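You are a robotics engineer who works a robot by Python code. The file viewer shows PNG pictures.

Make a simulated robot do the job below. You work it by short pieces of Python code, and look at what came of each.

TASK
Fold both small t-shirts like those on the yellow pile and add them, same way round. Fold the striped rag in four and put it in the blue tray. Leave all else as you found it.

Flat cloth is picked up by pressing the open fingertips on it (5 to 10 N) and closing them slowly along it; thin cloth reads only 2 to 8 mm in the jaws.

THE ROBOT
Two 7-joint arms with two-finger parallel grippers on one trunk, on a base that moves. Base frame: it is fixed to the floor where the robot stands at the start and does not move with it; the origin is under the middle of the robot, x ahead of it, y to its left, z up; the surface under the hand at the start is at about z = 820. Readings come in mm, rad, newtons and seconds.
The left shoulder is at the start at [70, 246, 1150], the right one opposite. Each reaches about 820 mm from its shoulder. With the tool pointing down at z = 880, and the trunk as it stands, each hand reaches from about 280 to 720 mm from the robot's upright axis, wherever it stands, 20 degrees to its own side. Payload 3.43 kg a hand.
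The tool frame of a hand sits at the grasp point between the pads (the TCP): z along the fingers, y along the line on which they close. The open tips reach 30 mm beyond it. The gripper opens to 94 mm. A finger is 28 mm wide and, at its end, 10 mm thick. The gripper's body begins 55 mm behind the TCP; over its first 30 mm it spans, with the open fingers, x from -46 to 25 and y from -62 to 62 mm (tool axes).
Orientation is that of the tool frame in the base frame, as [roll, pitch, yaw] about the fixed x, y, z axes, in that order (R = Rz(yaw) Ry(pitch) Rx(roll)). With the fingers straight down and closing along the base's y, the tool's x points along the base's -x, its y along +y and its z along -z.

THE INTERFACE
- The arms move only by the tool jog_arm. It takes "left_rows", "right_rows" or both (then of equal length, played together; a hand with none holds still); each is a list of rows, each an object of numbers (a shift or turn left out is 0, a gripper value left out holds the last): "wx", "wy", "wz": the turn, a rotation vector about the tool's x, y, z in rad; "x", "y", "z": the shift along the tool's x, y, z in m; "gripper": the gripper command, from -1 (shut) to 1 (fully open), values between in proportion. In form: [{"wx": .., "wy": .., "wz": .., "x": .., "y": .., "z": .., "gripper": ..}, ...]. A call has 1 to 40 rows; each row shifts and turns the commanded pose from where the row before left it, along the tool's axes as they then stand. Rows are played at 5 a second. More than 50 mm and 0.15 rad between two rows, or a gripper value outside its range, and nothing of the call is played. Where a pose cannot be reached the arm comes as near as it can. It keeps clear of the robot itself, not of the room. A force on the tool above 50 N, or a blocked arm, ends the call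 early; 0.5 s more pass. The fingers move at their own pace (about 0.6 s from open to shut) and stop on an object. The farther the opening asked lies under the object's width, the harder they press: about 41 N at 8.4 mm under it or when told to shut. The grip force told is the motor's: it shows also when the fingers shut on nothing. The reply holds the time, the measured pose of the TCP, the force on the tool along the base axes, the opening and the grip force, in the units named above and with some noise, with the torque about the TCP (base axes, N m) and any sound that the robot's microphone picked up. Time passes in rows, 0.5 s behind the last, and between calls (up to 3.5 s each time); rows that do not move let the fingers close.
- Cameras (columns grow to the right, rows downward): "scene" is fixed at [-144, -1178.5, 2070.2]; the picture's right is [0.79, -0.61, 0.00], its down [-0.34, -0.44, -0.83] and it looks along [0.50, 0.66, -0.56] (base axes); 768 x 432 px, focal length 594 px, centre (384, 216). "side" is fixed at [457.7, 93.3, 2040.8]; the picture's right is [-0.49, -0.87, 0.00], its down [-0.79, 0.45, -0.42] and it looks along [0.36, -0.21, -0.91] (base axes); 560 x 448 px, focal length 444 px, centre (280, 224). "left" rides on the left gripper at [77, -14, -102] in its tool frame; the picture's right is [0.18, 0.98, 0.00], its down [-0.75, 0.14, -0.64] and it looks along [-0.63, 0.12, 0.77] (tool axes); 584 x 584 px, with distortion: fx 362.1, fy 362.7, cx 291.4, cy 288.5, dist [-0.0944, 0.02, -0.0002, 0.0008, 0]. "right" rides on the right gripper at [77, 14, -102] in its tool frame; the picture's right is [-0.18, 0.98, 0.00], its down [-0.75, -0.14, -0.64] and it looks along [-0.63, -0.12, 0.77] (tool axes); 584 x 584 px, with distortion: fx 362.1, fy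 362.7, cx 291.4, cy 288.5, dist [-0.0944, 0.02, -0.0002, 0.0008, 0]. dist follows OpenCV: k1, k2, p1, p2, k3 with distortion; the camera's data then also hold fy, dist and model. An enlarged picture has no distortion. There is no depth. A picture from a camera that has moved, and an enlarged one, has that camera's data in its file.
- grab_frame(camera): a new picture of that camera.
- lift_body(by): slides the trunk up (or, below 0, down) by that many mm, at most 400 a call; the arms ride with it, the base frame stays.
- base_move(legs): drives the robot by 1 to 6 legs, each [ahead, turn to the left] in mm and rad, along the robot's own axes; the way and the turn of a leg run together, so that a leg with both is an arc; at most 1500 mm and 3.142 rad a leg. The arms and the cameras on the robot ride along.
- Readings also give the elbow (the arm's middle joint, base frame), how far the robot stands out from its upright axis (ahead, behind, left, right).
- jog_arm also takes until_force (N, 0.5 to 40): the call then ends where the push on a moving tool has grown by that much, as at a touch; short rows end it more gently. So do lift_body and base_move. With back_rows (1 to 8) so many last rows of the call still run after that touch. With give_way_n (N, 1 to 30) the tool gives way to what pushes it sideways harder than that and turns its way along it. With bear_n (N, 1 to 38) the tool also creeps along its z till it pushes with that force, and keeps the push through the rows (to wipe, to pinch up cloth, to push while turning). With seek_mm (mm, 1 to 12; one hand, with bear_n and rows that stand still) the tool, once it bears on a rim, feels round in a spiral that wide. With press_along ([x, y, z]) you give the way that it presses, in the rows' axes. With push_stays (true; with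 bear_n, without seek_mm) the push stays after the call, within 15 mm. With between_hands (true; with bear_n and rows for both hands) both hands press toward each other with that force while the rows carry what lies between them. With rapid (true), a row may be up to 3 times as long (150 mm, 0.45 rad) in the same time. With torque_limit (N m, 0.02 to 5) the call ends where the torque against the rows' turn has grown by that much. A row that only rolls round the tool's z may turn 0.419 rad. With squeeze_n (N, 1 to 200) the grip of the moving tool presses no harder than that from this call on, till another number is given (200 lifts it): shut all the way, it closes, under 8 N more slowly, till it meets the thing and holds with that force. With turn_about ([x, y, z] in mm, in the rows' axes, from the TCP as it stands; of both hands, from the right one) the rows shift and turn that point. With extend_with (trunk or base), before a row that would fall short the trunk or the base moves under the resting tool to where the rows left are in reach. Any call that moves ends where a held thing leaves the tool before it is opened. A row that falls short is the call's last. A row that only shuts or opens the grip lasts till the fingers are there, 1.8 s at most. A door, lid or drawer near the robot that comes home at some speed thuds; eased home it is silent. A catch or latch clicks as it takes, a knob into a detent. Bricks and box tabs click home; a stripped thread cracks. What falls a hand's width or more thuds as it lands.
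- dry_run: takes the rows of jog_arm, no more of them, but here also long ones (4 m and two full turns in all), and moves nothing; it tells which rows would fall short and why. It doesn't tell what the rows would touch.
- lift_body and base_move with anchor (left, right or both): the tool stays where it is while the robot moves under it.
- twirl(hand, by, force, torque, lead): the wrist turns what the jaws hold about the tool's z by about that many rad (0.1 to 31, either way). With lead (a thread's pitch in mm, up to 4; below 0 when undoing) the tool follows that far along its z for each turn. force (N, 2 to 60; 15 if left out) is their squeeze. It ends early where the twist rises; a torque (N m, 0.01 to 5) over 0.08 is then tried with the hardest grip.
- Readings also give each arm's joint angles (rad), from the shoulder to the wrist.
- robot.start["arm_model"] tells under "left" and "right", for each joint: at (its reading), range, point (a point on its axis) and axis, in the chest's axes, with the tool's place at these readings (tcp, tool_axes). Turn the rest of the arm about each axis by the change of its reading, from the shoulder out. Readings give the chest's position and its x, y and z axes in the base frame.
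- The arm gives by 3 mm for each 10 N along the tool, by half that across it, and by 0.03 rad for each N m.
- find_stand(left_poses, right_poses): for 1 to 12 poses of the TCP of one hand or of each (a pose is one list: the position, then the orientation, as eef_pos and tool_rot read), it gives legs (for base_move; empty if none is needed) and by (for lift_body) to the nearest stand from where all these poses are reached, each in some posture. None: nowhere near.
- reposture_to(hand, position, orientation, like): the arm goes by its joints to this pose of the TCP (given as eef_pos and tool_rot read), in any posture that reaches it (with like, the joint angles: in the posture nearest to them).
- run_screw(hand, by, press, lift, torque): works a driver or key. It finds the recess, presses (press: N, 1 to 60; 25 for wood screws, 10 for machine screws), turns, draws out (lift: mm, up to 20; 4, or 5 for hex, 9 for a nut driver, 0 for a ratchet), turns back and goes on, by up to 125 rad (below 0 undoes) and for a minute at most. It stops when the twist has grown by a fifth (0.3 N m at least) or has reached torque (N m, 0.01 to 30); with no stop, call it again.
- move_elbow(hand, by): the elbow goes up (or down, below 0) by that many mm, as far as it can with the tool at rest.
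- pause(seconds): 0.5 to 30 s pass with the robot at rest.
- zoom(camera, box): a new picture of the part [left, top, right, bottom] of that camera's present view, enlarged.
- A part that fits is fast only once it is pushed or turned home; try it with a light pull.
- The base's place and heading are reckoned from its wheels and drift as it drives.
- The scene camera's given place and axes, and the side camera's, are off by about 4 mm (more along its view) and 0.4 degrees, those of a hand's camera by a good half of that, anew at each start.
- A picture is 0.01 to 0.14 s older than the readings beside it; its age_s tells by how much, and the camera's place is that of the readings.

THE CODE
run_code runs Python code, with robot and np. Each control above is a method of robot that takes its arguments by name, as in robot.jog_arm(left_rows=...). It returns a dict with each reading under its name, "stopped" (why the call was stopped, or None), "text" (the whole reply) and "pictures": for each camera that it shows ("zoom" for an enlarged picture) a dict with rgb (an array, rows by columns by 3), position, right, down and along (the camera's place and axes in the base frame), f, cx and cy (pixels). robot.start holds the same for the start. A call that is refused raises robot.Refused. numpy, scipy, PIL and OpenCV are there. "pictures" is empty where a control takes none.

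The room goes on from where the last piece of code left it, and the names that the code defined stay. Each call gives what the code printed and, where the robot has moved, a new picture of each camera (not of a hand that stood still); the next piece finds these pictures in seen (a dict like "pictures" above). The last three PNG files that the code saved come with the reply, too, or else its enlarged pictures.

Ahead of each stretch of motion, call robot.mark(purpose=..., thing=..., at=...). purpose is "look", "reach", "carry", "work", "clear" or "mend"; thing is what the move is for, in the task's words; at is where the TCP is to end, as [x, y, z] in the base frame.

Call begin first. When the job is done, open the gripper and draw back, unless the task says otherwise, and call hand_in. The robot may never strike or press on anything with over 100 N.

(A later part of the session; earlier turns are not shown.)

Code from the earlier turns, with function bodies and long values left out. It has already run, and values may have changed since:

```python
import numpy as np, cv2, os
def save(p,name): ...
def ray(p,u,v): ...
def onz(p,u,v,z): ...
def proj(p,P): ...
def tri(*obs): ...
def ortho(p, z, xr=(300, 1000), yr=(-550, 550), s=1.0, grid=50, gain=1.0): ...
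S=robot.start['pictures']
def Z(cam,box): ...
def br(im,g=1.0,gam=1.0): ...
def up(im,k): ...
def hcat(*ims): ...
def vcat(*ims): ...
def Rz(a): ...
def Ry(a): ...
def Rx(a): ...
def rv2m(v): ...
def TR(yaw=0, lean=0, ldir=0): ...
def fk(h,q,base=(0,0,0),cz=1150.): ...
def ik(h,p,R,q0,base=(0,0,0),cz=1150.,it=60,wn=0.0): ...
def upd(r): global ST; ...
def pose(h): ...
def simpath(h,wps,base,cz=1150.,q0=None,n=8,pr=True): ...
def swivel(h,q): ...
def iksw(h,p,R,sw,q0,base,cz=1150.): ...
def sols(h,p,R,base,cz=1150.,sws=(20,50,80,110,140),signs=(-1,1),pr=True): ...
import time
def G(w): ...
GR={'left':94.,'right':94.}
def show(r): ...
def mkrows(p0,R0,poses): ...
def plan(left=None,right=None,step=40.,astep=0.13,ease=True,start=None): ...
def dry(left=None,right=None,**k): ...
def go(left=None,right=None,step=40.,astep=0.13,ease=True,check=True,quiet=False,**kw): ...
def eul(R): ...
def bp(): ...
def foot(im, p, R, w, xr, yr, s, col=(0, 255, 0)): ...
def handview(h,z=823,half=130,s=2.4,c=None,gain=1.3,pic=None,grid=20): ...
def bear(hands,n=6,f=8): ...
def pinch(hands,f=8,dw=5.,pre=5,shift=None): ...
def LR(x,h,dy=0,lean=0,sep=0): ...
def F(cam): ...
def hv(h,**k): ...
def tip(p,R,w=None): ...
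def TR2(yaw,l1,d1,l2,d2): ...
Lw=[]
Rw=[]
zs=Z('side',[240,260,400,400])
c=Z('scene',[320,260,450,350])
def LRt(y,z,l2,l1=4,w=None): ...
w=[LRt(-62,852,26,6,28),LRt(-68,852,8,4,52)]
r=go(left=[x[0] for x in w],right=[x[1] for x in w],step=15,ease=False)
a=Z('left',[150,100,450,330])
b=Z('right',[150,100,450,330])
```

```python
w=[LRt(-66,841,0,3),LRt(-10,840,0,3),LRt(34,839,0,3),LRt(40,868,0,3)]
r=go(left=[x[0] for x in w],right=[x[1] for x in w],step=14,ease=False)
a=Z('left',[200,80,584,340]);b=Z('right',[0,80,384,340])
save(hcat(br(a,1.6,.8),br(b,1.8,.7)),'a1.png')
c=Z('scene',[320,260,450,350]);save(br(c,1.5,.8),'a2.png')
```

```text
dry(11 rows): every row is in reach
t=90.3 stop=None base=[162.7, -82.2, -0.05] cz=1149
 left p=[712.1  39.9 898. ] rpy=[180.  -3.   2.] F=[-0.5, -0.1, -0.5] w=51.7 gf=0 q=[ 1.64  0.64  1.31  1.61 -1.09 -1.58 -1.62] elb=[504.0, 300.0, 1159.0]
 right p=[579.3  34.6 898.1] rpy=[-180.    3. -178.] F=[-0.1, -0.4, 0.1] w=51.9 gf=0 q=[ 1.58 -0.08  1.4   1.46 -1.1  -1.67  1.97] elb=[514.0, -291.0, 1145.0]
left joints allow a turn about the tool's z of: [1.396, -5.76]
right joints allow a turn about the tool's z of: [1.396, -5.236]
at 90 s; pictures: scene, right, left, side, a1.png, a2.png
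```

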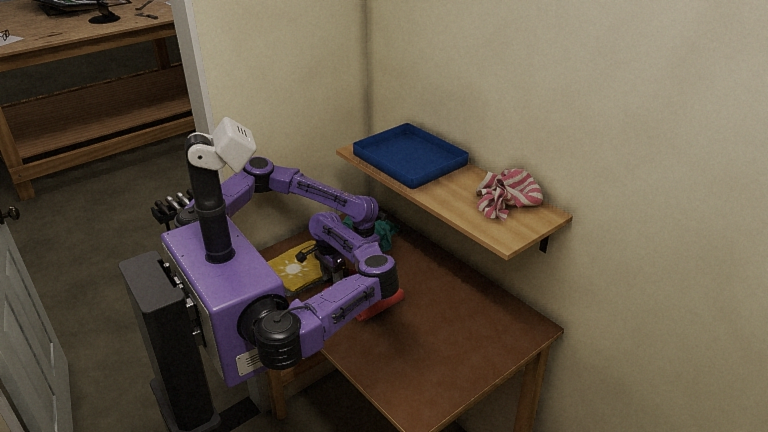

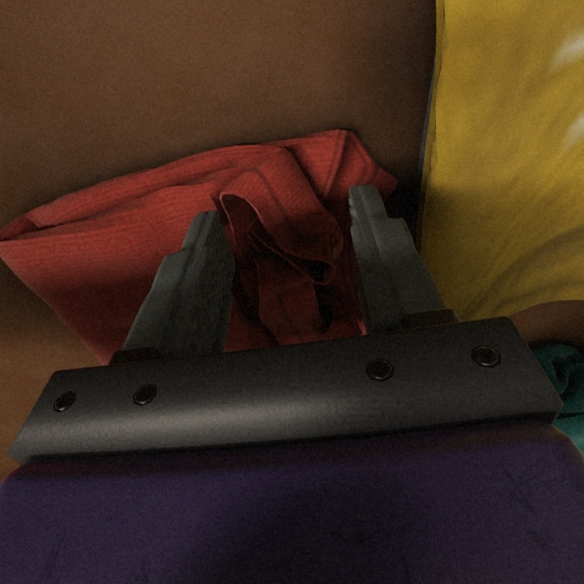

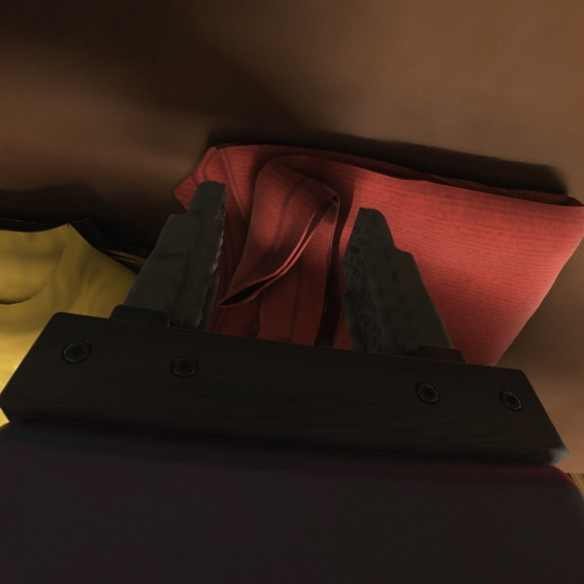

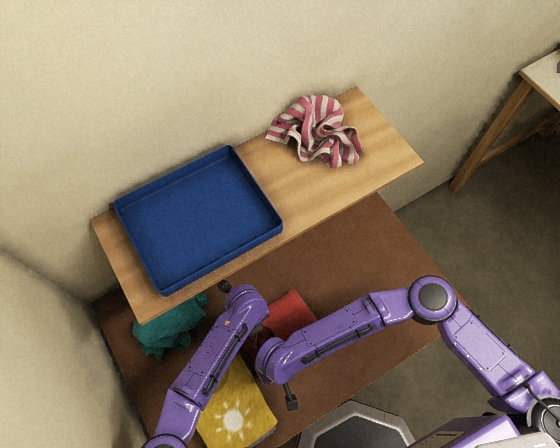

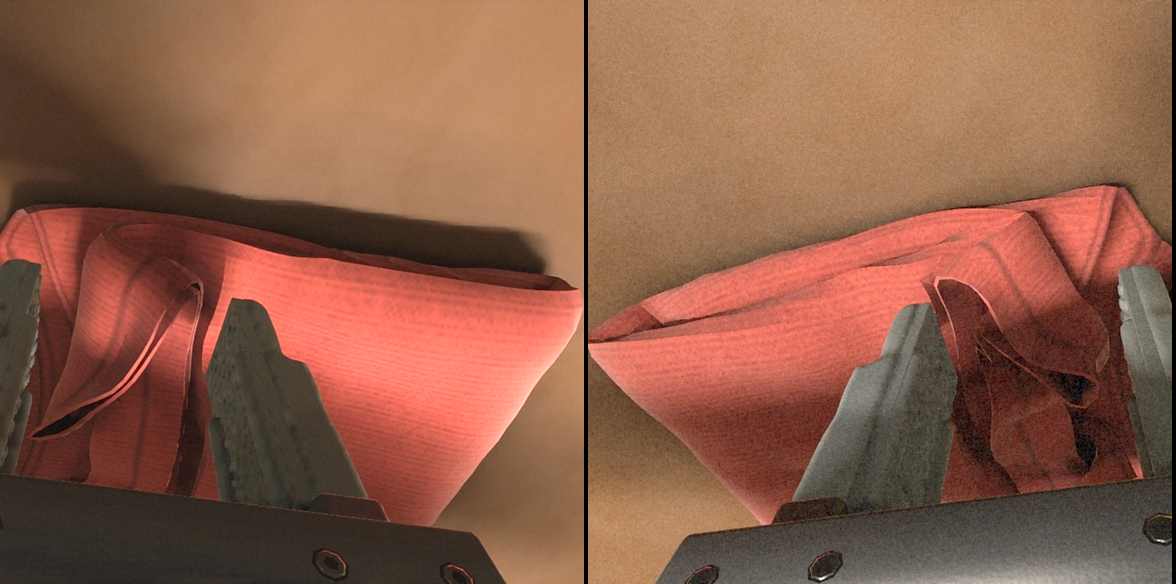

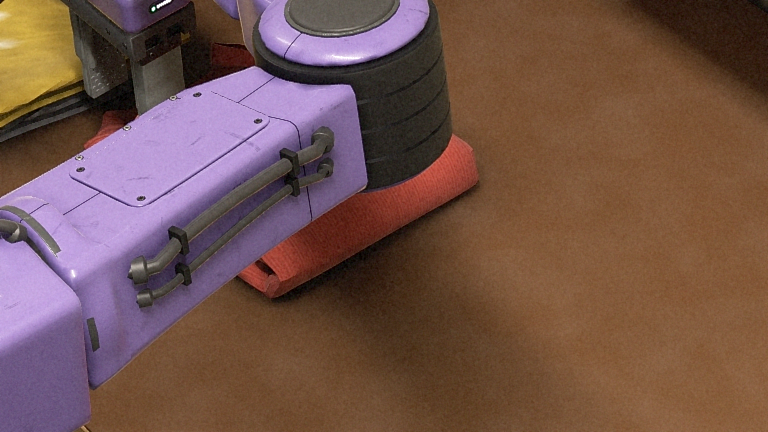

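```python
pl=F('left');pr=F('right')
xr=(530,780);yr=(-160,130)
save(hcat(ortho(pl,845,xr,yr,2.4,20,1.8),br(ortho(pr,845,xr,yr,2.4,20,2.0),1,.8)),'a1.png')
print('far corner of tail',onz(pl,338,197,850),onz(pl,338,197,860),'centre tail',onz(pl,330,300,845))
print('near corner of tail',onz(pr,220,195,850),onz(pr,220,195,860))
print('shoulder corners',onz(pl,212,146,828),onz(pr,349,129,828),'collar tips',onz(pl,175,191,824),onz(pr,398,180,824))
print('yellow edge',onz(pr,420,200,845),onz(pr,442,10,845),onz(pl,70,223,845))
```

```text
far corner of tail [723.9  20.9 850. ] [727.8  23.2 860. ] centre tail [661.3   5.9 845. ]
near corner of tail [569.1   3.  850. ] [564.1   5.9 860. ]
shoulder corners [727.6  82.1 828. ] [556.6  63.7 828. ] collar tips [699.   99.5 824. ] [587.5  88.  824. ]
yellow edge [588.   93.6 845. ] [513.1  96.1 845. ] [681.4 146.8 845. ]
at 90 s; pictures: a1.png
```

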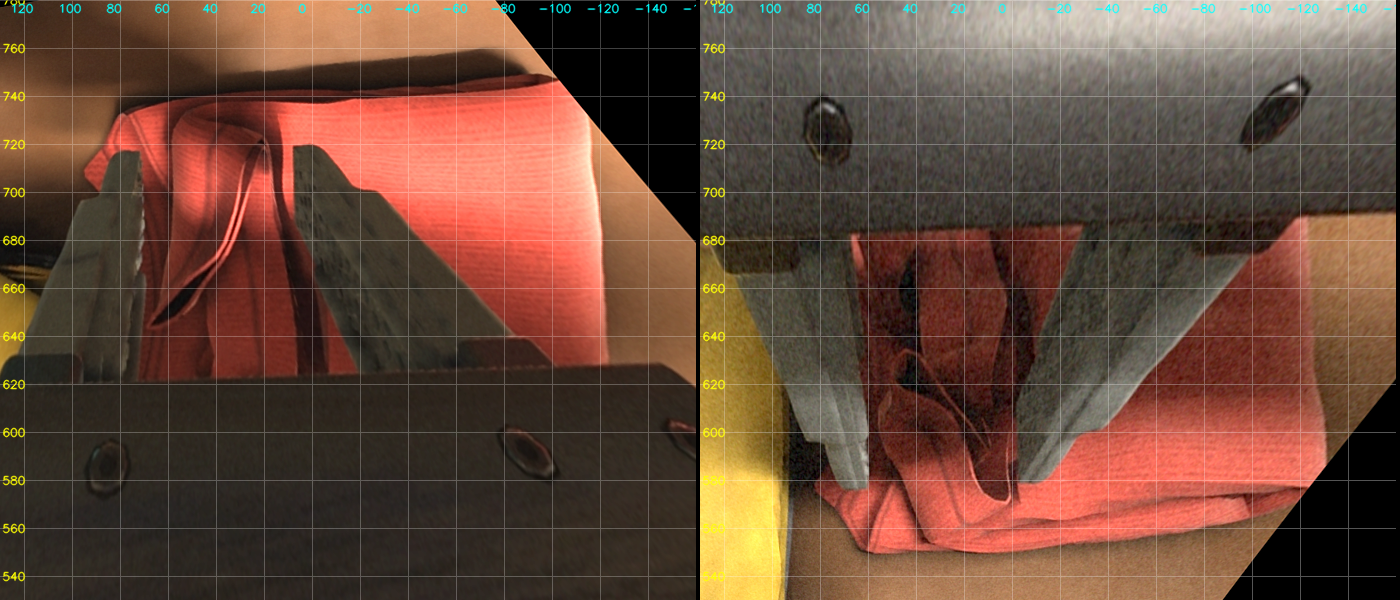

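```python
robot.mark(purpose='mend',thing='red t-shirt: flatten the turned-back hem band',at=[708,-2,866])
RL=TR2(-175,2,2,5,95);RR=TR2(5,2,2,5,95)
r=go(left=[tip((709,2,866),RL,0),tip((709,-2,840),RL)],right=[tip((587,-13,866),RR,0),tip((587,-17,840),RR)],step=20,quiet=True)
rows=[{'z':0.0}]*4+[{'gripper':G(w)} for w in(18,32,46,62,78,94)]
r=upd(robot.jog_arm(left_rows=rows,right_rows=rows,bear_n=4));GR['left']=GR['right']=94.;show(r)
a=Z('left',[100,80,584,340]);b=Z('right',[0,80,484,340])
save(hcat(br(a,1.6,.8),br(b,1.8,.7)),'a1.png')
```

```text
dry(5 rows): every row is in reach
t=95.4 stop=None base=[162.7, -82.2, -0.05] cz=1150
 left p=[708.3  -3.8 862.9] rpy=[-175.   -2.    5.] F=[0.0, 2.2, 4.6] w=93.9 gf=0 q=[ 1.59  0.45  1.26  1.49 -1.11 -1.6  -1.49] elb=[526.0, 248.0, 1147.0]
 right p=[584.4 -19.  864.9] rpy=[ 175.    2. -175.] F=[0.6, 0.6, 3.4] w=93.7 gf=0 q=[ 1.48  0.15  1.39  1.64 -1.24 -1.54  1.83] elb=[513.0, -358.0, 1119.0]
left joints allow a turn about the tool's z of: [1.571, -5.411]
right joints allow a turn about the tool's z of: [1.222, -4.887]
at 95 s; pictures: scene, right, left, side, a1.png
```

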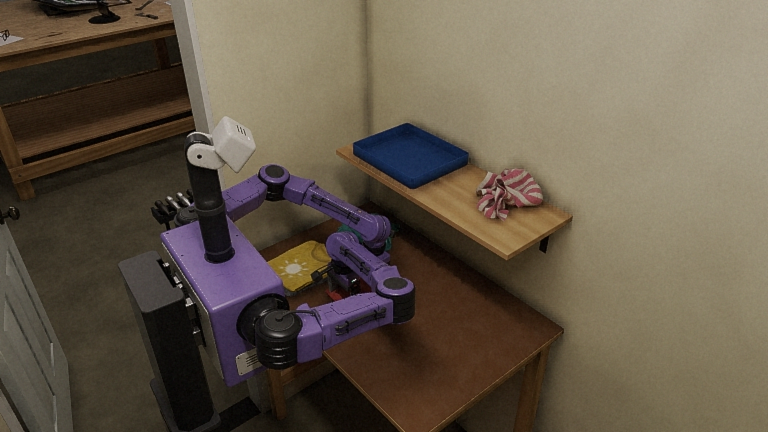

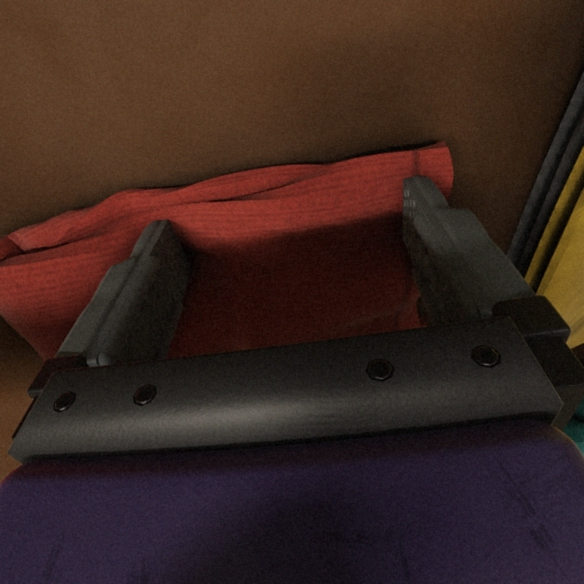

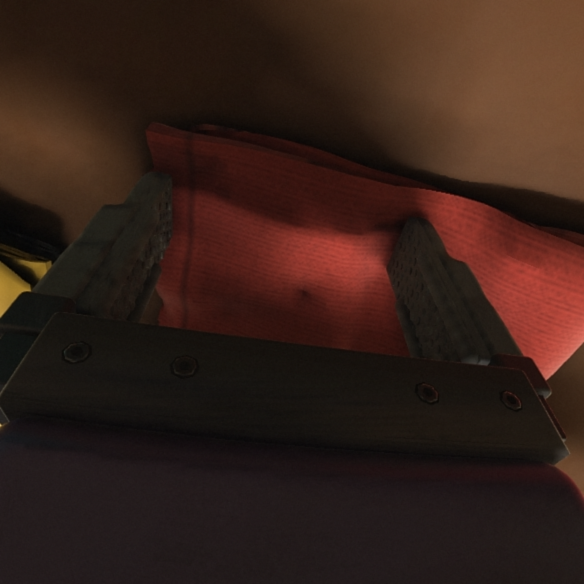

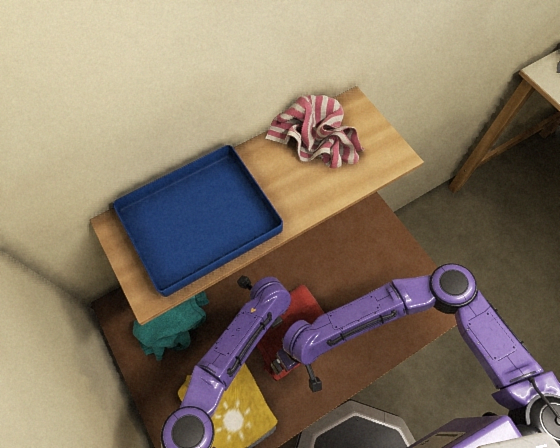

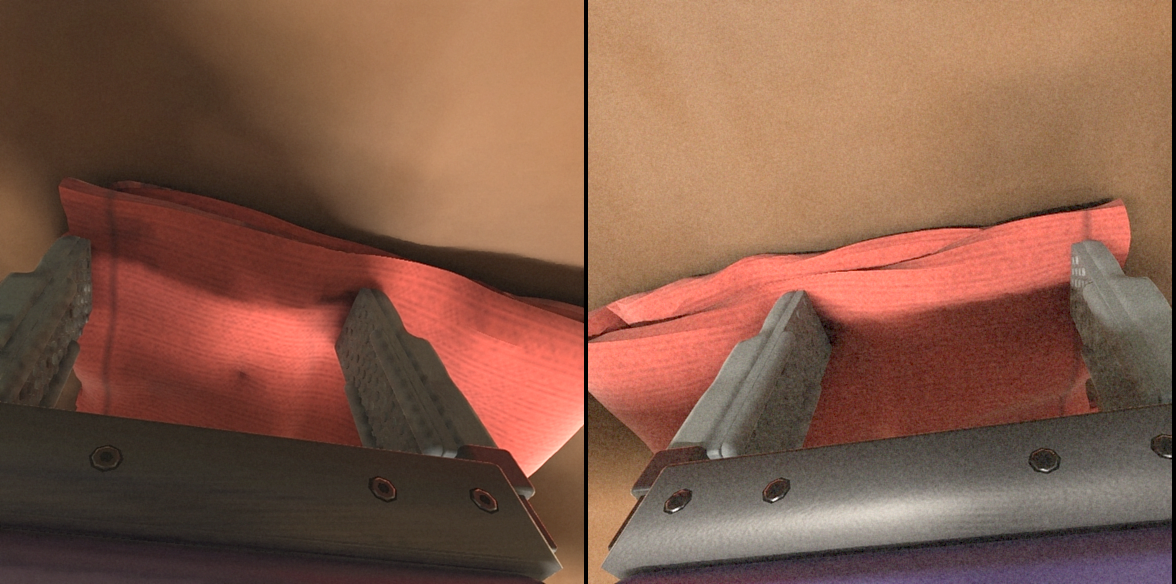

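```python
def ony(p,u,v,y):
    o,d=ray(p,u,v);return o+d*(y-o[1])/d[1]
for n,(u,v) in dict(topback=(112,322),botback=(147,401),botfront=(196,376)).items(): print(n,ony(S['scene'],u,v,-165))
def feas(h,p,R,base,cz,sws=(0,30,60,90,120,150)):
    s=sols(h,p,R,base,cz,sws=sws,signs=(-1,),pr=False)
    print(h,np.round(p),'->',' | '.join('sw%d j2=%.1f j5=%.1f j6=%.1f j7=%.1f e=%s'%(sw,q[1],q[4],q[5],q[6],fk(h,q,base,cz)[2][3].round().astype(int)) for _,sw,q in s))
t0=time.time()
b0=(163,-82,-0.05)
print('clamp');
feas('right',(410,-330,845),TR(-88,48,2),b0,1260,(60,90,120))
feas('right',(410,-330,845),TR(92,48,2),b0,1260,(60,90,120))
feas('left',(408,-70,845),TR(-88,48,2),b0,1260,(60,90,120))
feas('left',(408,-70,845),TR(92,48,2),b0,1260,(60,90,120))
print('lay')
for yaw in(93,-87):
    feas('left',(685,188,1100),TR(yaw,25,3),b0,1260,(20,60,140))
    feas('left',(470,178,875),TR(yaw,60,3),b0,1260,(30,60,90,120))
b1=(163,-82,0.55)
for yaw in(93,):
    feas('right',(685,188,1100),TR(yaw,25,3),b1,1260,(30,60,90,120))
    feas('right',(470,178,875),TR(yaw,60,3),b1,1260,(30,60,90,120))
print(time.time()-t0)
```

```text
topback [ -48.7 -165.  1230.4]
botback [ -35.2 -165.   978.6]
botfront [  80.5 -165.   979.7]
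clamp
right [ 410 -330  845] -> sw90 j2=1.3 j5=2.7 j6=-1.3 j7=-2.5 e=[ 217 -606 1163] | sw120 j2=2.1 j5=2.6 j6=-0.9 j7=-3.0 e=[  88 -561 1141]
right [ 410 -330  845] -> sw90 j2=1.3 j5=2.7 j6=-1.3 j7=0.6 e=[ 217 -606 1163]
left [408 -70 845] -> sw90 j2=-0.1 j5=-1.9 j6=-2.3 j7=2.0 e=[ 503   90 1145] | sw120 j2=0.2 j5=-2.2 j6=-2.5 j7=1.7 e=[ 461  183 1066]
left [408 -70 845] -> sw90 j2=-0.1 j5=-1.9 j6=-2.3 j7=-1.2 e=[ 503   90 1145] | sw120 j2=0.2 j5=-2.2 j6=-2.5 j7=-1.5 e=[ 461  183 1066]
lay
left [ 685  188 1100] -> sw20 j2=0.4 j5=-0.9 j6=-0.4 j7=2.5 e=[ 373  256 1504] | sw60 j2=1.0 j5=-1.3 j6=-1.1 j7=2.9 e=[ 368  389 1392]
left [470 178 875] -> sw30 j2=0.7 j5=-2.8 j6=-2.2 j7=-1.3 e=[ 475  332 1210] | sw90 j2=1.3 j5=2.6 j6=-1.4 j7=-2.4 e=[ 227  434 1161] | sw120 j2=2.3 j5=2.3 j6=-0.9 j7=-2.8 e=[ 100  378 1133]
left [ 685  188 1100] -> sw20 j2=0.4 j5=-0.9 j6=-0.4 j7=-0.6 e=[ 373  256 1504] | sw60 j2=1.0 j5=-1.3 j6=-1.1 j7=-0.2 e=[ 368  389 1392]
left [470 178 875] -> sw30 j2=0.7 j5=-2.8 j6=-2.2 j7=1.8 e=[ 475  332 1210] | sw90 j2=1.3 j5=2.6 j6=-1.4 j7=0.8 e=[ 226  434 1161]
right [ 685  188 1100] -> sw30 j2=-0.0 j5=-0.8 j6=-1.2 j7=0.4 e=[ 542 -109 1424] | sw60 j2=0.2 j5=-1.1 j6=-1.6 j7=0.6 e=[ 601 -141 1357] | sw90 j2=0.3 j5=-1.3 j6=-2.0 j7=0.7 e=[ 623 -151 1265] | sw120 j2=0.2 j5=-1.5 j6=-2.4 j7=0.8 e=[ 603 -137 1174]
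right [470 178 875] -> sw90 j2=-0.3 j5=-1.7 j6=-2.4 j7=1.8 e=[ 507  -46 1130] | sw120 j2=-0.1 j5=-2.1 j6=-2.6 j7=1.6 e=[ 489  -98 1057]
9.175400018692017
at 95 s; pictures: none, as the robot has not moved
```

```python
robot.mark(purpose='reach',thing='folded red t-shirt, to slide its fold over the table edge',at=[648,-45,865])
r=upd(robot.lift_body(by=108,anchor='left'));show(r)
Lw=[((706,-8,888),TR(-175),94),((680,-25,892),TR(-175),80),((648,-42,890),TR(-175),74)]
Rw=[((560,-60,975),TR(20),80),((480,-110,965),TR(60,15,2),60),((385,-110,945),TR(92,32,2),50)]
simpath('left',[x[:2] for x in Lw],bp(),1258,n=3);q=simpath('right',[x[:2] for x in Rw]+[((408,-70,845),TR(92,48,2))],bp(),1258,n=5)
dry(left=Lw,right=Rw)
```

```text
t=97.8 stop=None base=[162.7, -82.2, -0.05] cz=1257
 left p=[708.4  -4.6 863.1] rpy=[-175.   -2.    5.] F=[1.1, 1.6, 4.9] w=93.9 gf=0 q=[ 1.39  0.36  1.22  1.32 -1.31 -1.4  -1.58] elb=[526.0, 225.0, 1197.0]
 right p=[584.7 -19.  971. ] rpy=[ 175.    2. -175.] F=[-0.2, -0.1, -0.1] w=93.7 gf=0 q=[ 1.48  0.15  1.39  1.64 -1.25 -1.54  1.83] elb=[513.0, -359.0, 1225.0]
left [706.  -8. 888.] q [ 1.41  0.42  1.27  1.36 -1.24 -1.4  -1.63] err 0/0.00 worst 0 elbow [ 520.  240. 1207.] wrist [ 706.   -8. 1078.]
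left [680. -25. 892.] q [ 1.43  0.43  1.25  1.46 -1.26 -1.4  -1.53] err 0/0.00 worst 0 elbow [ 521.  241. 1211.] wrist [ 680.  -25. 1082.]
left [648. -42. 890.] q [ 1.44  0.42  1.22  1.57 -1.3  -1.39 -1.42] err 0/0.00 worst 0 elbow [ 521.  239. 1213.] wrist [ 648.  -42. 1080.]
right [560. -60. 975.] q [ 1.5   0.23  1.37  1.76 -1.18 -1.65  1.64] err 0/0.00 worst 0 elbow [ 505. -384. 1233.] wrist [ 560.  -60. 1165.]
right [ 480. -110.  965.] q [ 1.51  0.4   1.25  2.25 -1.58 -1.69  1.37] err 0/0.00 worst 0 elbow [ 492. -431. 1232.] wrist [ 431. -112. 1149.]
right [ 385. -110.  945.] q [ 1.53  0.03  0.98  2.44 -1.74 -2.05  1.59] err 0/0.00 worst 0 elbow [ 510. -330. 1230.] wrist [ 284. -114. 1106.]
right [408. -70. 845.] q [ 1.29 -0.26  0.69  2.01 -1.96 -2.16  1.78] err 0/0.00 worst 0 elbow [ 482. -251. 1160.] wrist [267. -75. 972.]
dry(14 rows): right hand would fall short: row 12, 13, 14 (row 12: the arm would meet the robot's body; short by 12.0 mm and 0.087 rad; the last pose is in reach with the trunk moved by -400.0 mm; with extend_with the robot looks for a place from which the rows are in reach)
at 98 s; pictures: scene, right, side
```

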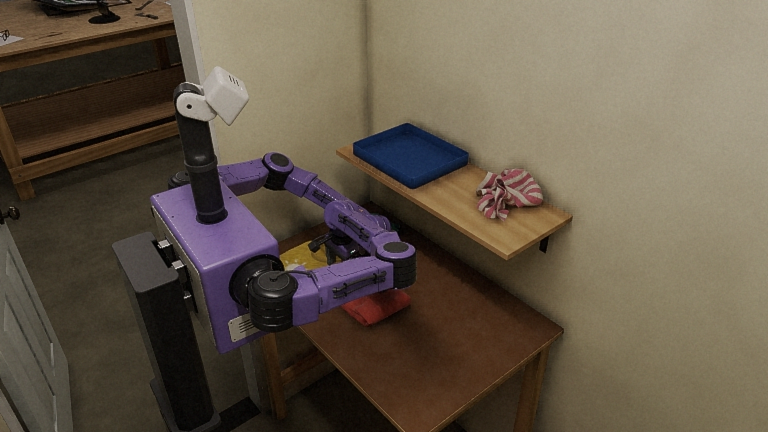

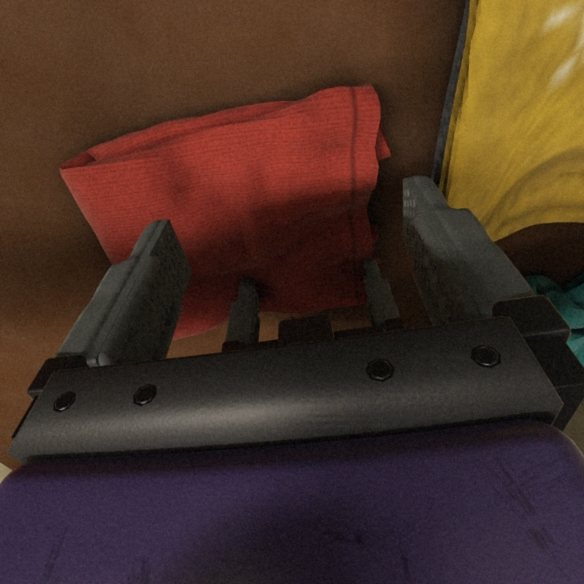

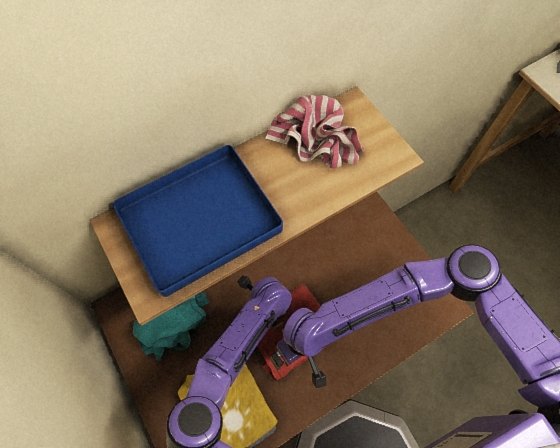

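```python
pr=F('right')
print('fold near corner',onz(pr,61,168,832),'hem near corner',onz(pr,372,85,832),'collar tip',onz(pr,390,152,824),'fold far',onz(pr,185,335,835))
for yc,lean in[(-70,48),(-110,48),(-110,40),(-160,45)]:
    Rw=[((560,-60,960),TR(20),80),((470,yc-20,910),TR(65,15,2),60),((400,yc,880),TR(92,lean-12,2),50),((378,yc,855),TR(92,lean,2),50),((410,yc,842),TR(92,lean,2),50)]
    print(yc,lean);dry(right=Rw)
```

```text
fold near corner [ 579.3 -161.4  832. ] hem near corner [557.5  45.8 832. ] collar tip [605.1  62.5 824. ] fold far [ 749.8 -126.3  835. ]
-70 48
dry(17 rows): right hand would fall short: row 13, 14, 15 (row 13: the arm would meet the robot's body; short by 15.0 mm and 0.105 rad; another posture of the arm reaches the last pose; with extend_with the robot looks for a place from which the rows are in reach)
-110 48
dry(17 rows): right hand would fall short: row 13, 14 (row 13: the arm would meet the robot's body; short by 13.0 mm and 0.087 rad; another posture of the arm reaches the last pose; with extend_with the robot looks for a place from which the rows are in reach)
-110 40
dry(17 rows): right hand would fall short: row 14, 15 (row 14: the arm would meet the robot's body; short by 18.0 mm and 0.122 rad; another posture of the arm reaches the last pose; with extend_with the robot looks for a place from which the rows are in reach)
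-160 45
dry(17 rows): right hand would fall short: row 13, 14 (row 13: the arm would meet the robot's body; short by 7.0 mm and 0.052 rad; another posture of the arm reaches the last pose; with extend_with the robot looks for a place from which the rows are in reach)
at 98 s; pictures: scene, side
```

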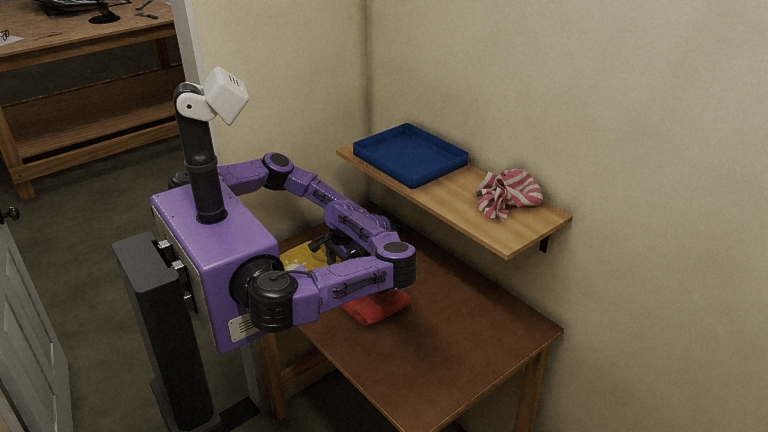

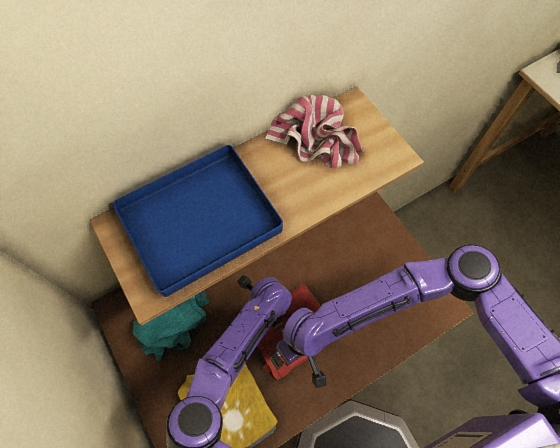

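```python
for yc,lean,zp in[(-130,55,838),(-170,55,838),(-130,62,835),(-170,50,840)]:
    Rw=[((560,-60,960),TR(20),80),((470,yc-20,905),TR(65,15,2),60),((405,yc,862),TR(92,lean-15,2),50),((372,yc,zp),TR(92,lean,2),50),((405,yc,zp),TR(92,lean,2),50),((410,yc,zp+10),TR(92,lean,2),50),((470,yc,900),TR(92,30,2),50),((520,yc,1080),TR(92,0,2),50)]
    print(yc,lean);dry(right=Rw)
```

```text
-130 55
dry(26 rows): every row is in reach
-170 55
dry(26 rows): every row is in reach
-130 62
dry(28 rows): every row is in reach
-170 50
dry(25 rows): every row is in reach
at 98 s; pictures: scene, side
```

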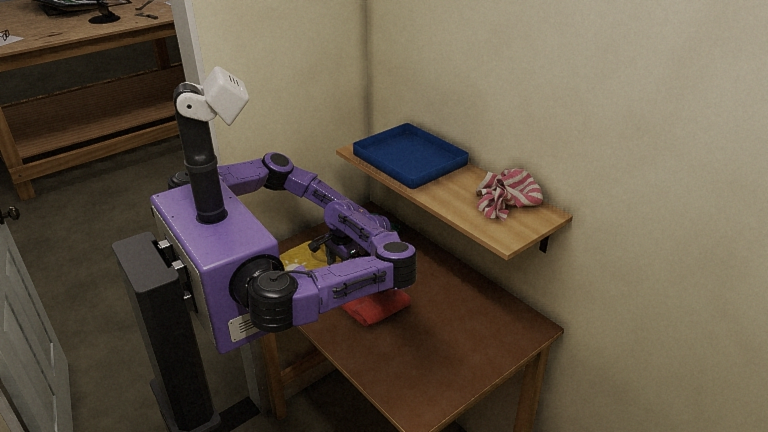

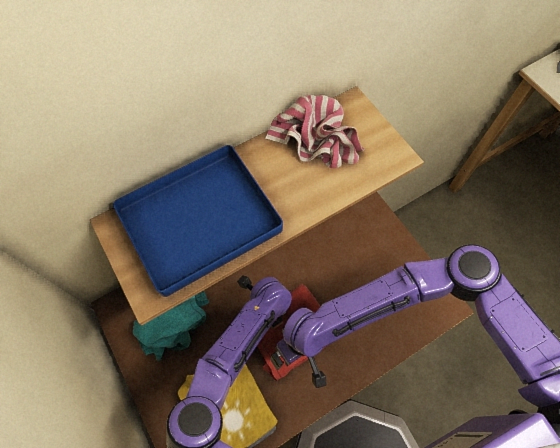

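```python
Lw=[((706,-8,890),TR(-175),94),((680,-28,893),TR(-140),94),((660,-40,893),TR(-105),94),((651,-44,888),TR(-82),94)]
Rw=[((560,-60,960),TR(20),80),((470,-150,905),TR(65,15,2),60),((400,-130,864),TR(92,42,2),60),((358,-130,836),TR(92,58,2),60)]
r=go(left=Lw,right=Rw,step=42,astep=0.14)
zs=Z('side',[220,260,380,400]);save(hcat(ortho(zs,835,(520,790),(-220,110),2.2,20,1.4),hv('left',z=838,gain=1.5)),'a2.png')
```

```text
dry(17 rows): every row is in reach
t=101.6 stop=None base=[162.7, -82.2, -0.05] cz=1257
 left p=[650.5 -43.9 885.9] rpy=[-180.   -0.   98.] F=[-0.3, 0.1, -0.5] w=94.0 gf=0 q=[ 1.56  0.35  1.06  1.55 -1.23 -1.25  0.17] elb=[532.0, 223.0, 1240.0]
 right p=[ 358.2 -130.2  836.6] rpy=[-122.    0.  -88.] F=[0.5, -0.4, 1.5] w=59.5 gf=0 q=[ 0.83  0.14  0.7   2.06 -2.24 -2.77  1.91] elb=[421.0, -363.0, 1045.0]
left joints allow a turn about the tool's z of: [3.142, -3.665]
right joints allow a turn about the tool's z of: [1.571, -5.061]
at 102 s; pictures: scene, right, left, side, a2.png
```

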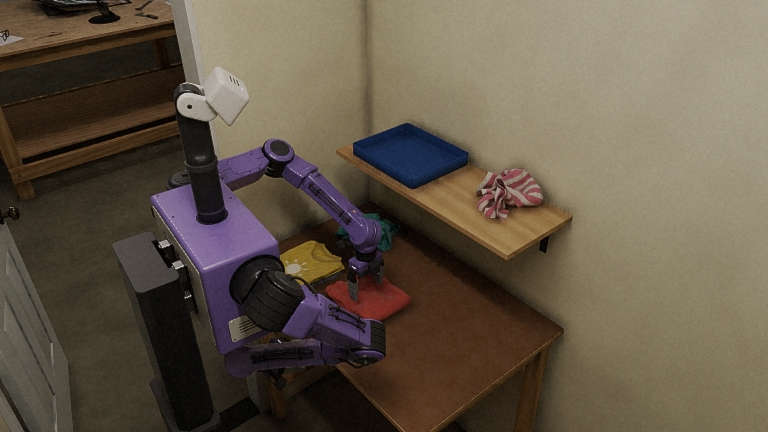

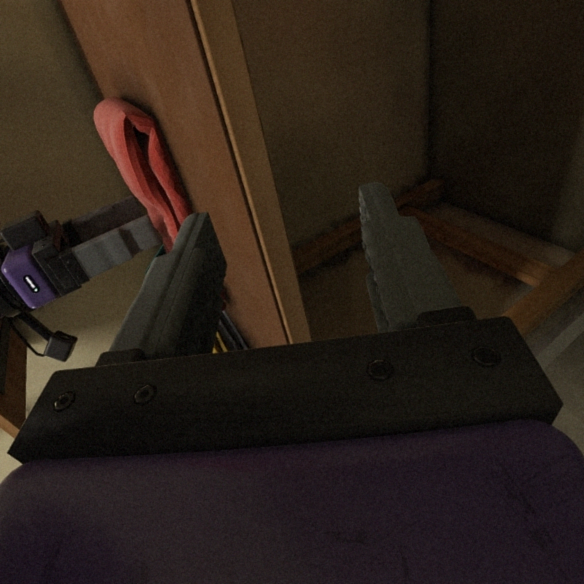

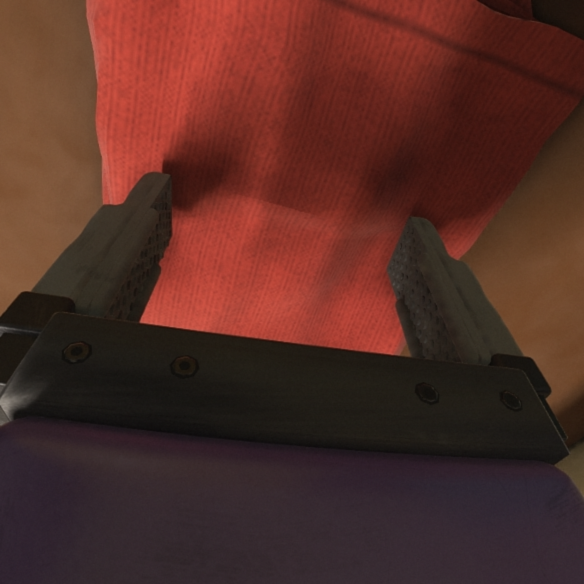

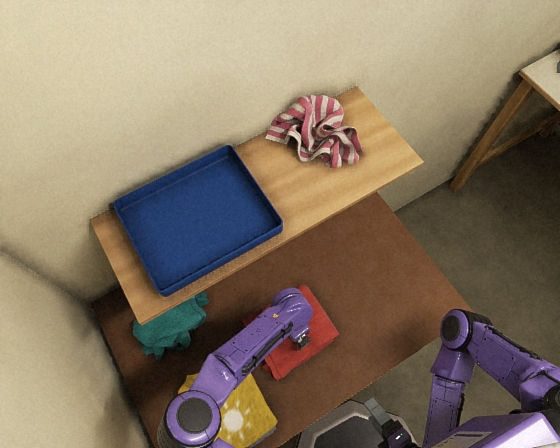

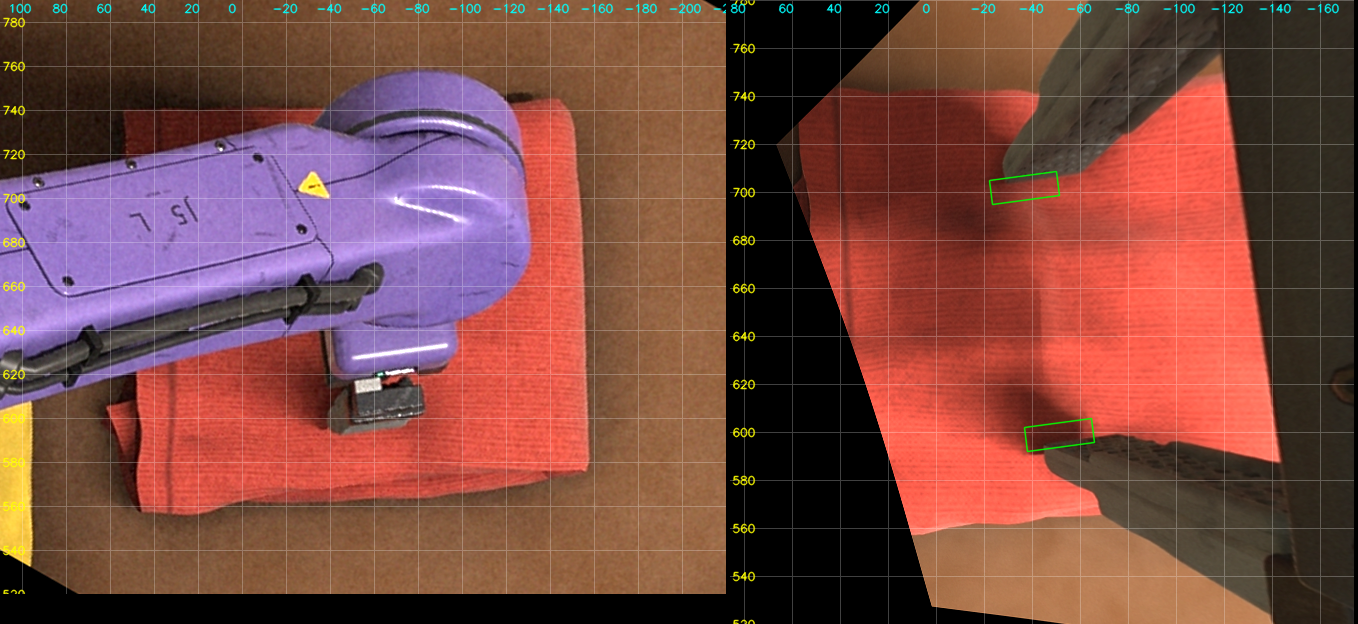

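```python
r=go(left=[((654,-50,868),TR(-86.5))],step=20,quiet=True)
r=bear(['left'],4,5);show(r);zc=pose('left')[0][2]
robot.mark(purpose='work',thing='folded red t-shirt: slide its fold over the table edge',at=[494,-126,float(zc)])
r=go(left=[((625,-95,zc),TR(-112)),((565,-122,zc),TR(-152)),((494,-126,zc),TR(-178))],step=20,bear_n=5)
a=Z('right',[120,100,420,400]);b=Z('left',[60,60,520,340])
save(hcat(br(a,1.8,.7),br(b,1.4,.8)),'a1.png')
```

```text
dry(1 rows): every row is in reach
t=103.6 stop=None base=[162.7, -82.2, -0.05] cz=1257
 left p=[653.8 -50.  861.3] rpy=[-180.   -0.   93.] F=[0.3, 0.8, 3.8] w=94.0 gf=0 q=[ 1.5   0.3   1.05  1.48 -1.25 -1.22  0.06] elb=[533.0, 211.0, 1224.0]
 right p=[ 358.3 -130.1  836.7] rpy=[-122.    0.  -88.] F=[0.5, -0.4, 1.4] w=59.5 gf=0 q=[ 0.83  0.14  0.7   2.06 -2.24 -2.77  1.91] elb=[422.0, -362.0, 1045.0]
left joints allow a turn about the tool's z of: [3.142, -3.84]
dry(14 rows): every row is in reach
t=106.9 stop=None base=[162.7, -82.2, -0.05] cz=1257
 left p=[ 495.3 -126.7  860.6] rpy=[-180.   -0.    2.] F=[1.8, 0.7, 6.1] w=94.0 gf=0 q=[ 1.53  0.11  1.    1.82 -1.45 -1.21 -0.94] elb=[538.0, 155.0, 1228.0]
 right p=[ 358.4 -130.3  836.7] rpy=[-122.    0.  -88.] F=[0.2, -0.8, 1.4] w=59.5 gf=0 q=[ 0.83  0.14  0.7   2.06 -2.24 -2.77  1.91] elb=[422.0, -362.0, 1045.0]
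left joints allow a turn about the tool's z of: [2.094, -4.014]
at 107 s; pictures: scene, left, side, a1.png
```

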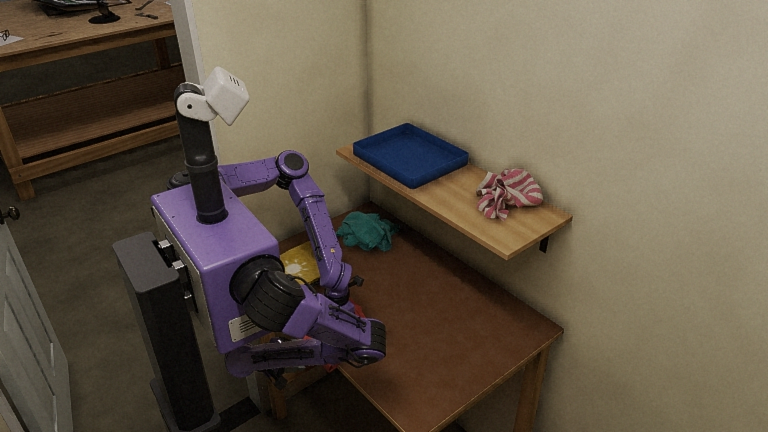

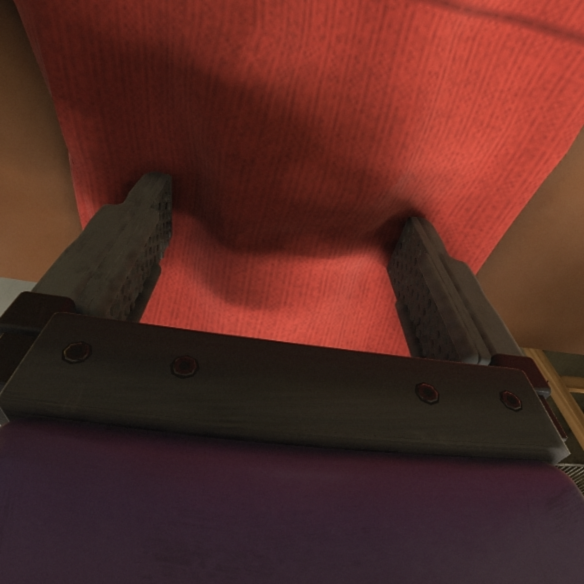

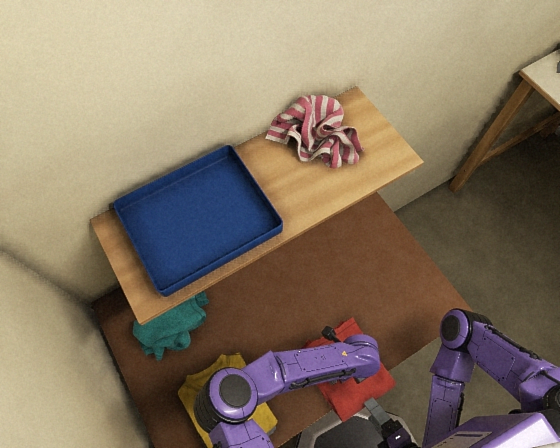

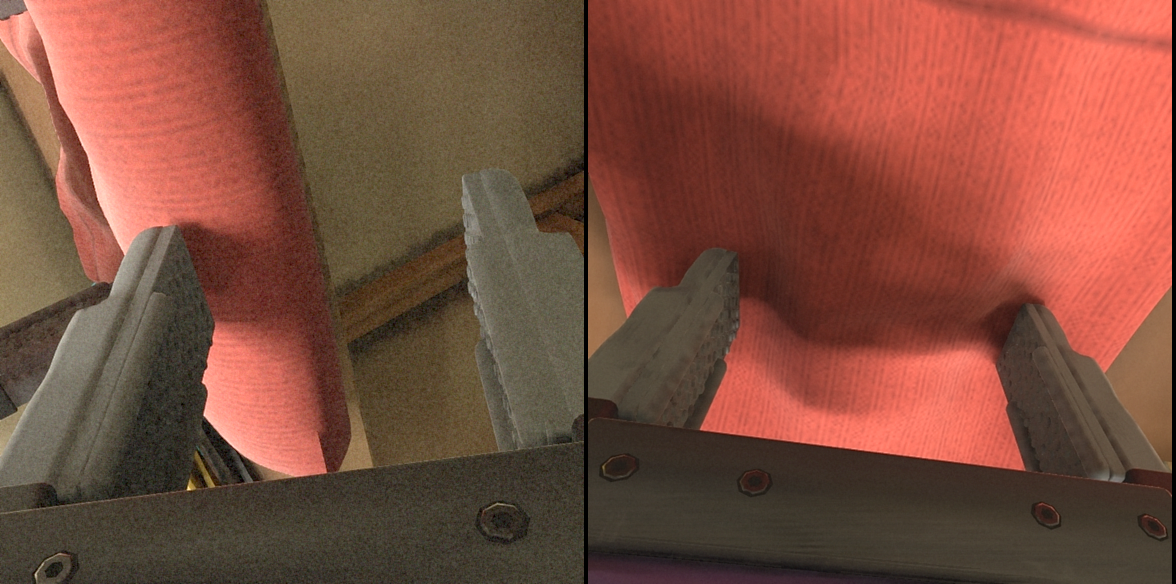

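```python
c1=onz(seen['side'],343,419,834);c2=onz(seen['side'],395,381,834);print(c1,c2,(c1+c2)/2)
robot.mark(purpose='reach',thing='folded red t-shirt, at the middle of its fold',at=[399,-131,846])
r=go(right=[((372,-131,846),TR(92,58,2)),((399,-131,846),)],step=15,ease=False,quiet=True)
r=upd(robot.jog_arm(right_rows=[{'gripper':G(30)},{'gripper':-1},{'z':0.0}]));GR['right']=0.;show(r)
a=Z('right',[120,100,420,400]);save(br(a,1.8,.7),'a1.png')
```

```text
[397.1 -52.5 834. ] [ 406.3 -217.5  834. ] [ 401.7 -135.   834. ]
dry(3 rows): every row is in reach
t=110.0 stop=None base=[162.7, -82.2, -0.05] cz=1257
 left p=[ 494.7 -126.6  860.7] rpy=[180.  -0.   2.] F=[1.4, 0.1, 5.8] w=93.9 gf=0 q=[ 1.52  0.11  1.    1.82 -1.45 -1.21 -0.94] elb=[538.0, 155.0, 1228.0]
 right p=[ 399.  -130.2  846.7] rpy=[-122.   -0.  -88.] F=[1.0, -0.8, 2.6] w=8.9 gf=36 q=[ 0.99  0.11  0.69  2.09 -2.22 -2.63  1.84] elb=[455.0, -354.0, 1080.0]
right joints allow a turn about the tool's z of: [1.745, -2.269]
at 110 s; pictures: scene, right, side, a1.png
```

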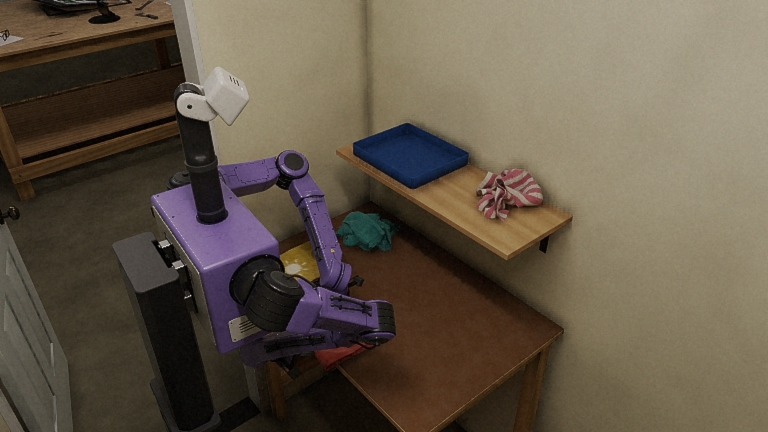

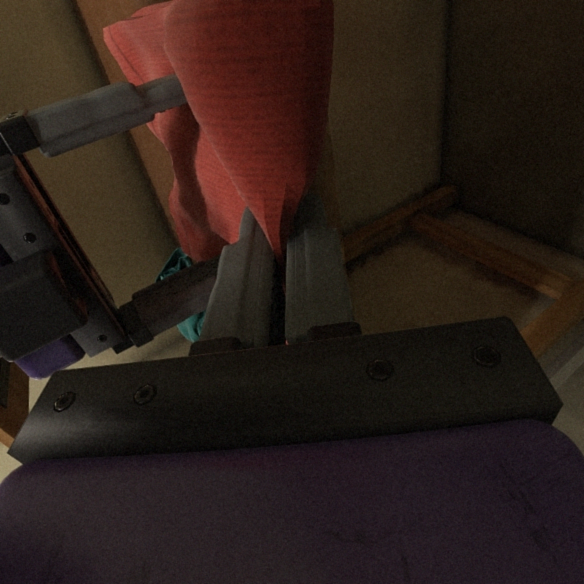

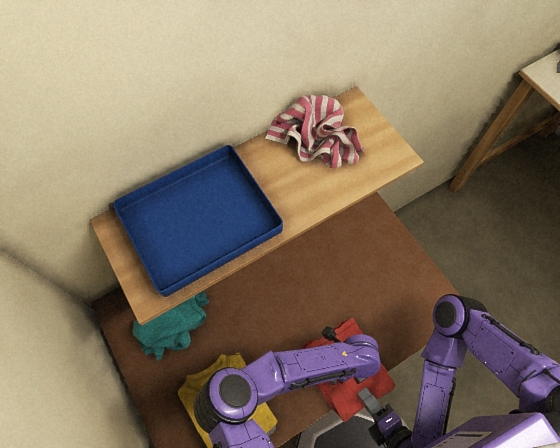

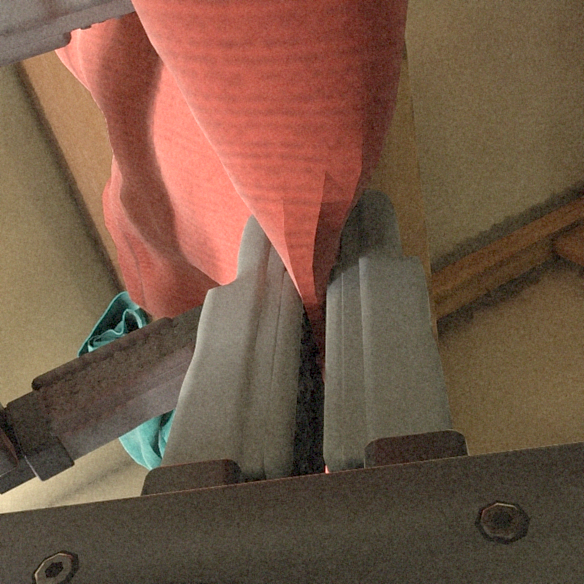

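```python
robot.mark(purpose='carry',thing='folded red t-shirt, to the yellow pile',at=[478,178,880])
Lw=[((505,-115,930),TR(-170)),((530,-70,1120),TR(-130)),((560,-40,1260),TR(-105)),((585,-22,1330),TR(-95)),((597,-14,1370),TR(-90))]
Rw=[(None,),(None,),((425,-132,868),TR(92,50,2)),((475,-140,950),TR(92,28,2)),((510,-150,1090),TR(92,5,2))]
simpath('left',[x[:2] for x in Lw],bp(),1257,n=3)
r=go(left=Lw,right=Rw,step=[45,48,48,30,30])
c=Z('scene',[290,200,450,340]);save(br(c,1.4,.8),'a2.png')
```

```text
left [ 505. -115.  930.] q [ 1.69  0.21  1.07  1.94 -1.28 -1.28 -0.84] err 0/0.00 worst 0 elbow [ 534.  181. 1277.] wrist [ 505. -115. 1120.]
left [ 530.  -70. 1120.] q [ 2.17  0.45  1.2   2.07 -0.69 -1.49 -0.33] err 0/0.00 worst 0 elbow [ 481.  249. 1402.] wrist [ 530.  -70. 1310.]
left [ 560.  -40. 1260.] q [ 2.48  0.5   1.18  1.87 -0.24 -1.78 -0.06] err 0/0.00 worst 0 elbow [ 424.  267. 1461.] wrist [ 560.  -40. 1450.]
left [ 585.  -22. 1330.] q [ 2.59  0.46  1.12  1.66 -0.04 -1.98  0.05] err 0/0.00 worst 0 elbow [ 404.  258. 1481.] wrist [ 585.  -22. 1520.]
left [ 597.  -14. 1370.] q [ 2.64  0.41  1.09  1.51  0.08 -2.11  0.11] err 0/0.00 worst 0 elbow [ 395.  245. 1492.] wrist [ 597.  -14. 1560.]
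dry(20 rows): right hand would fall short: row 13, 14, 15, 16, 17, 18, 19, 20 (row 13: the arm would meet the robot's body; short by 8.0 mm and 0.035 rad; the last pose is in reach with the trunk moved by -50.0 mm; with extend_with the robot looks for a place from which the rows are in reach)
Traceback (most recent call last):
  File "code41", line 6, in <module>
    r=go(left=Lw,right=Rw,step=[45,48,48,30,30])
  File "code7", line 58, in go
    if check and not dry(left,right,step=step,astep=astep,ease=ease): raise RuntimeError('not in reach')
                                                                      ^^^^^^^^^^^^^^^^^^^^^^^^^^^^^^^^^^
RuntimeError: not in reach
at 110 s; pictures: scene, side
```

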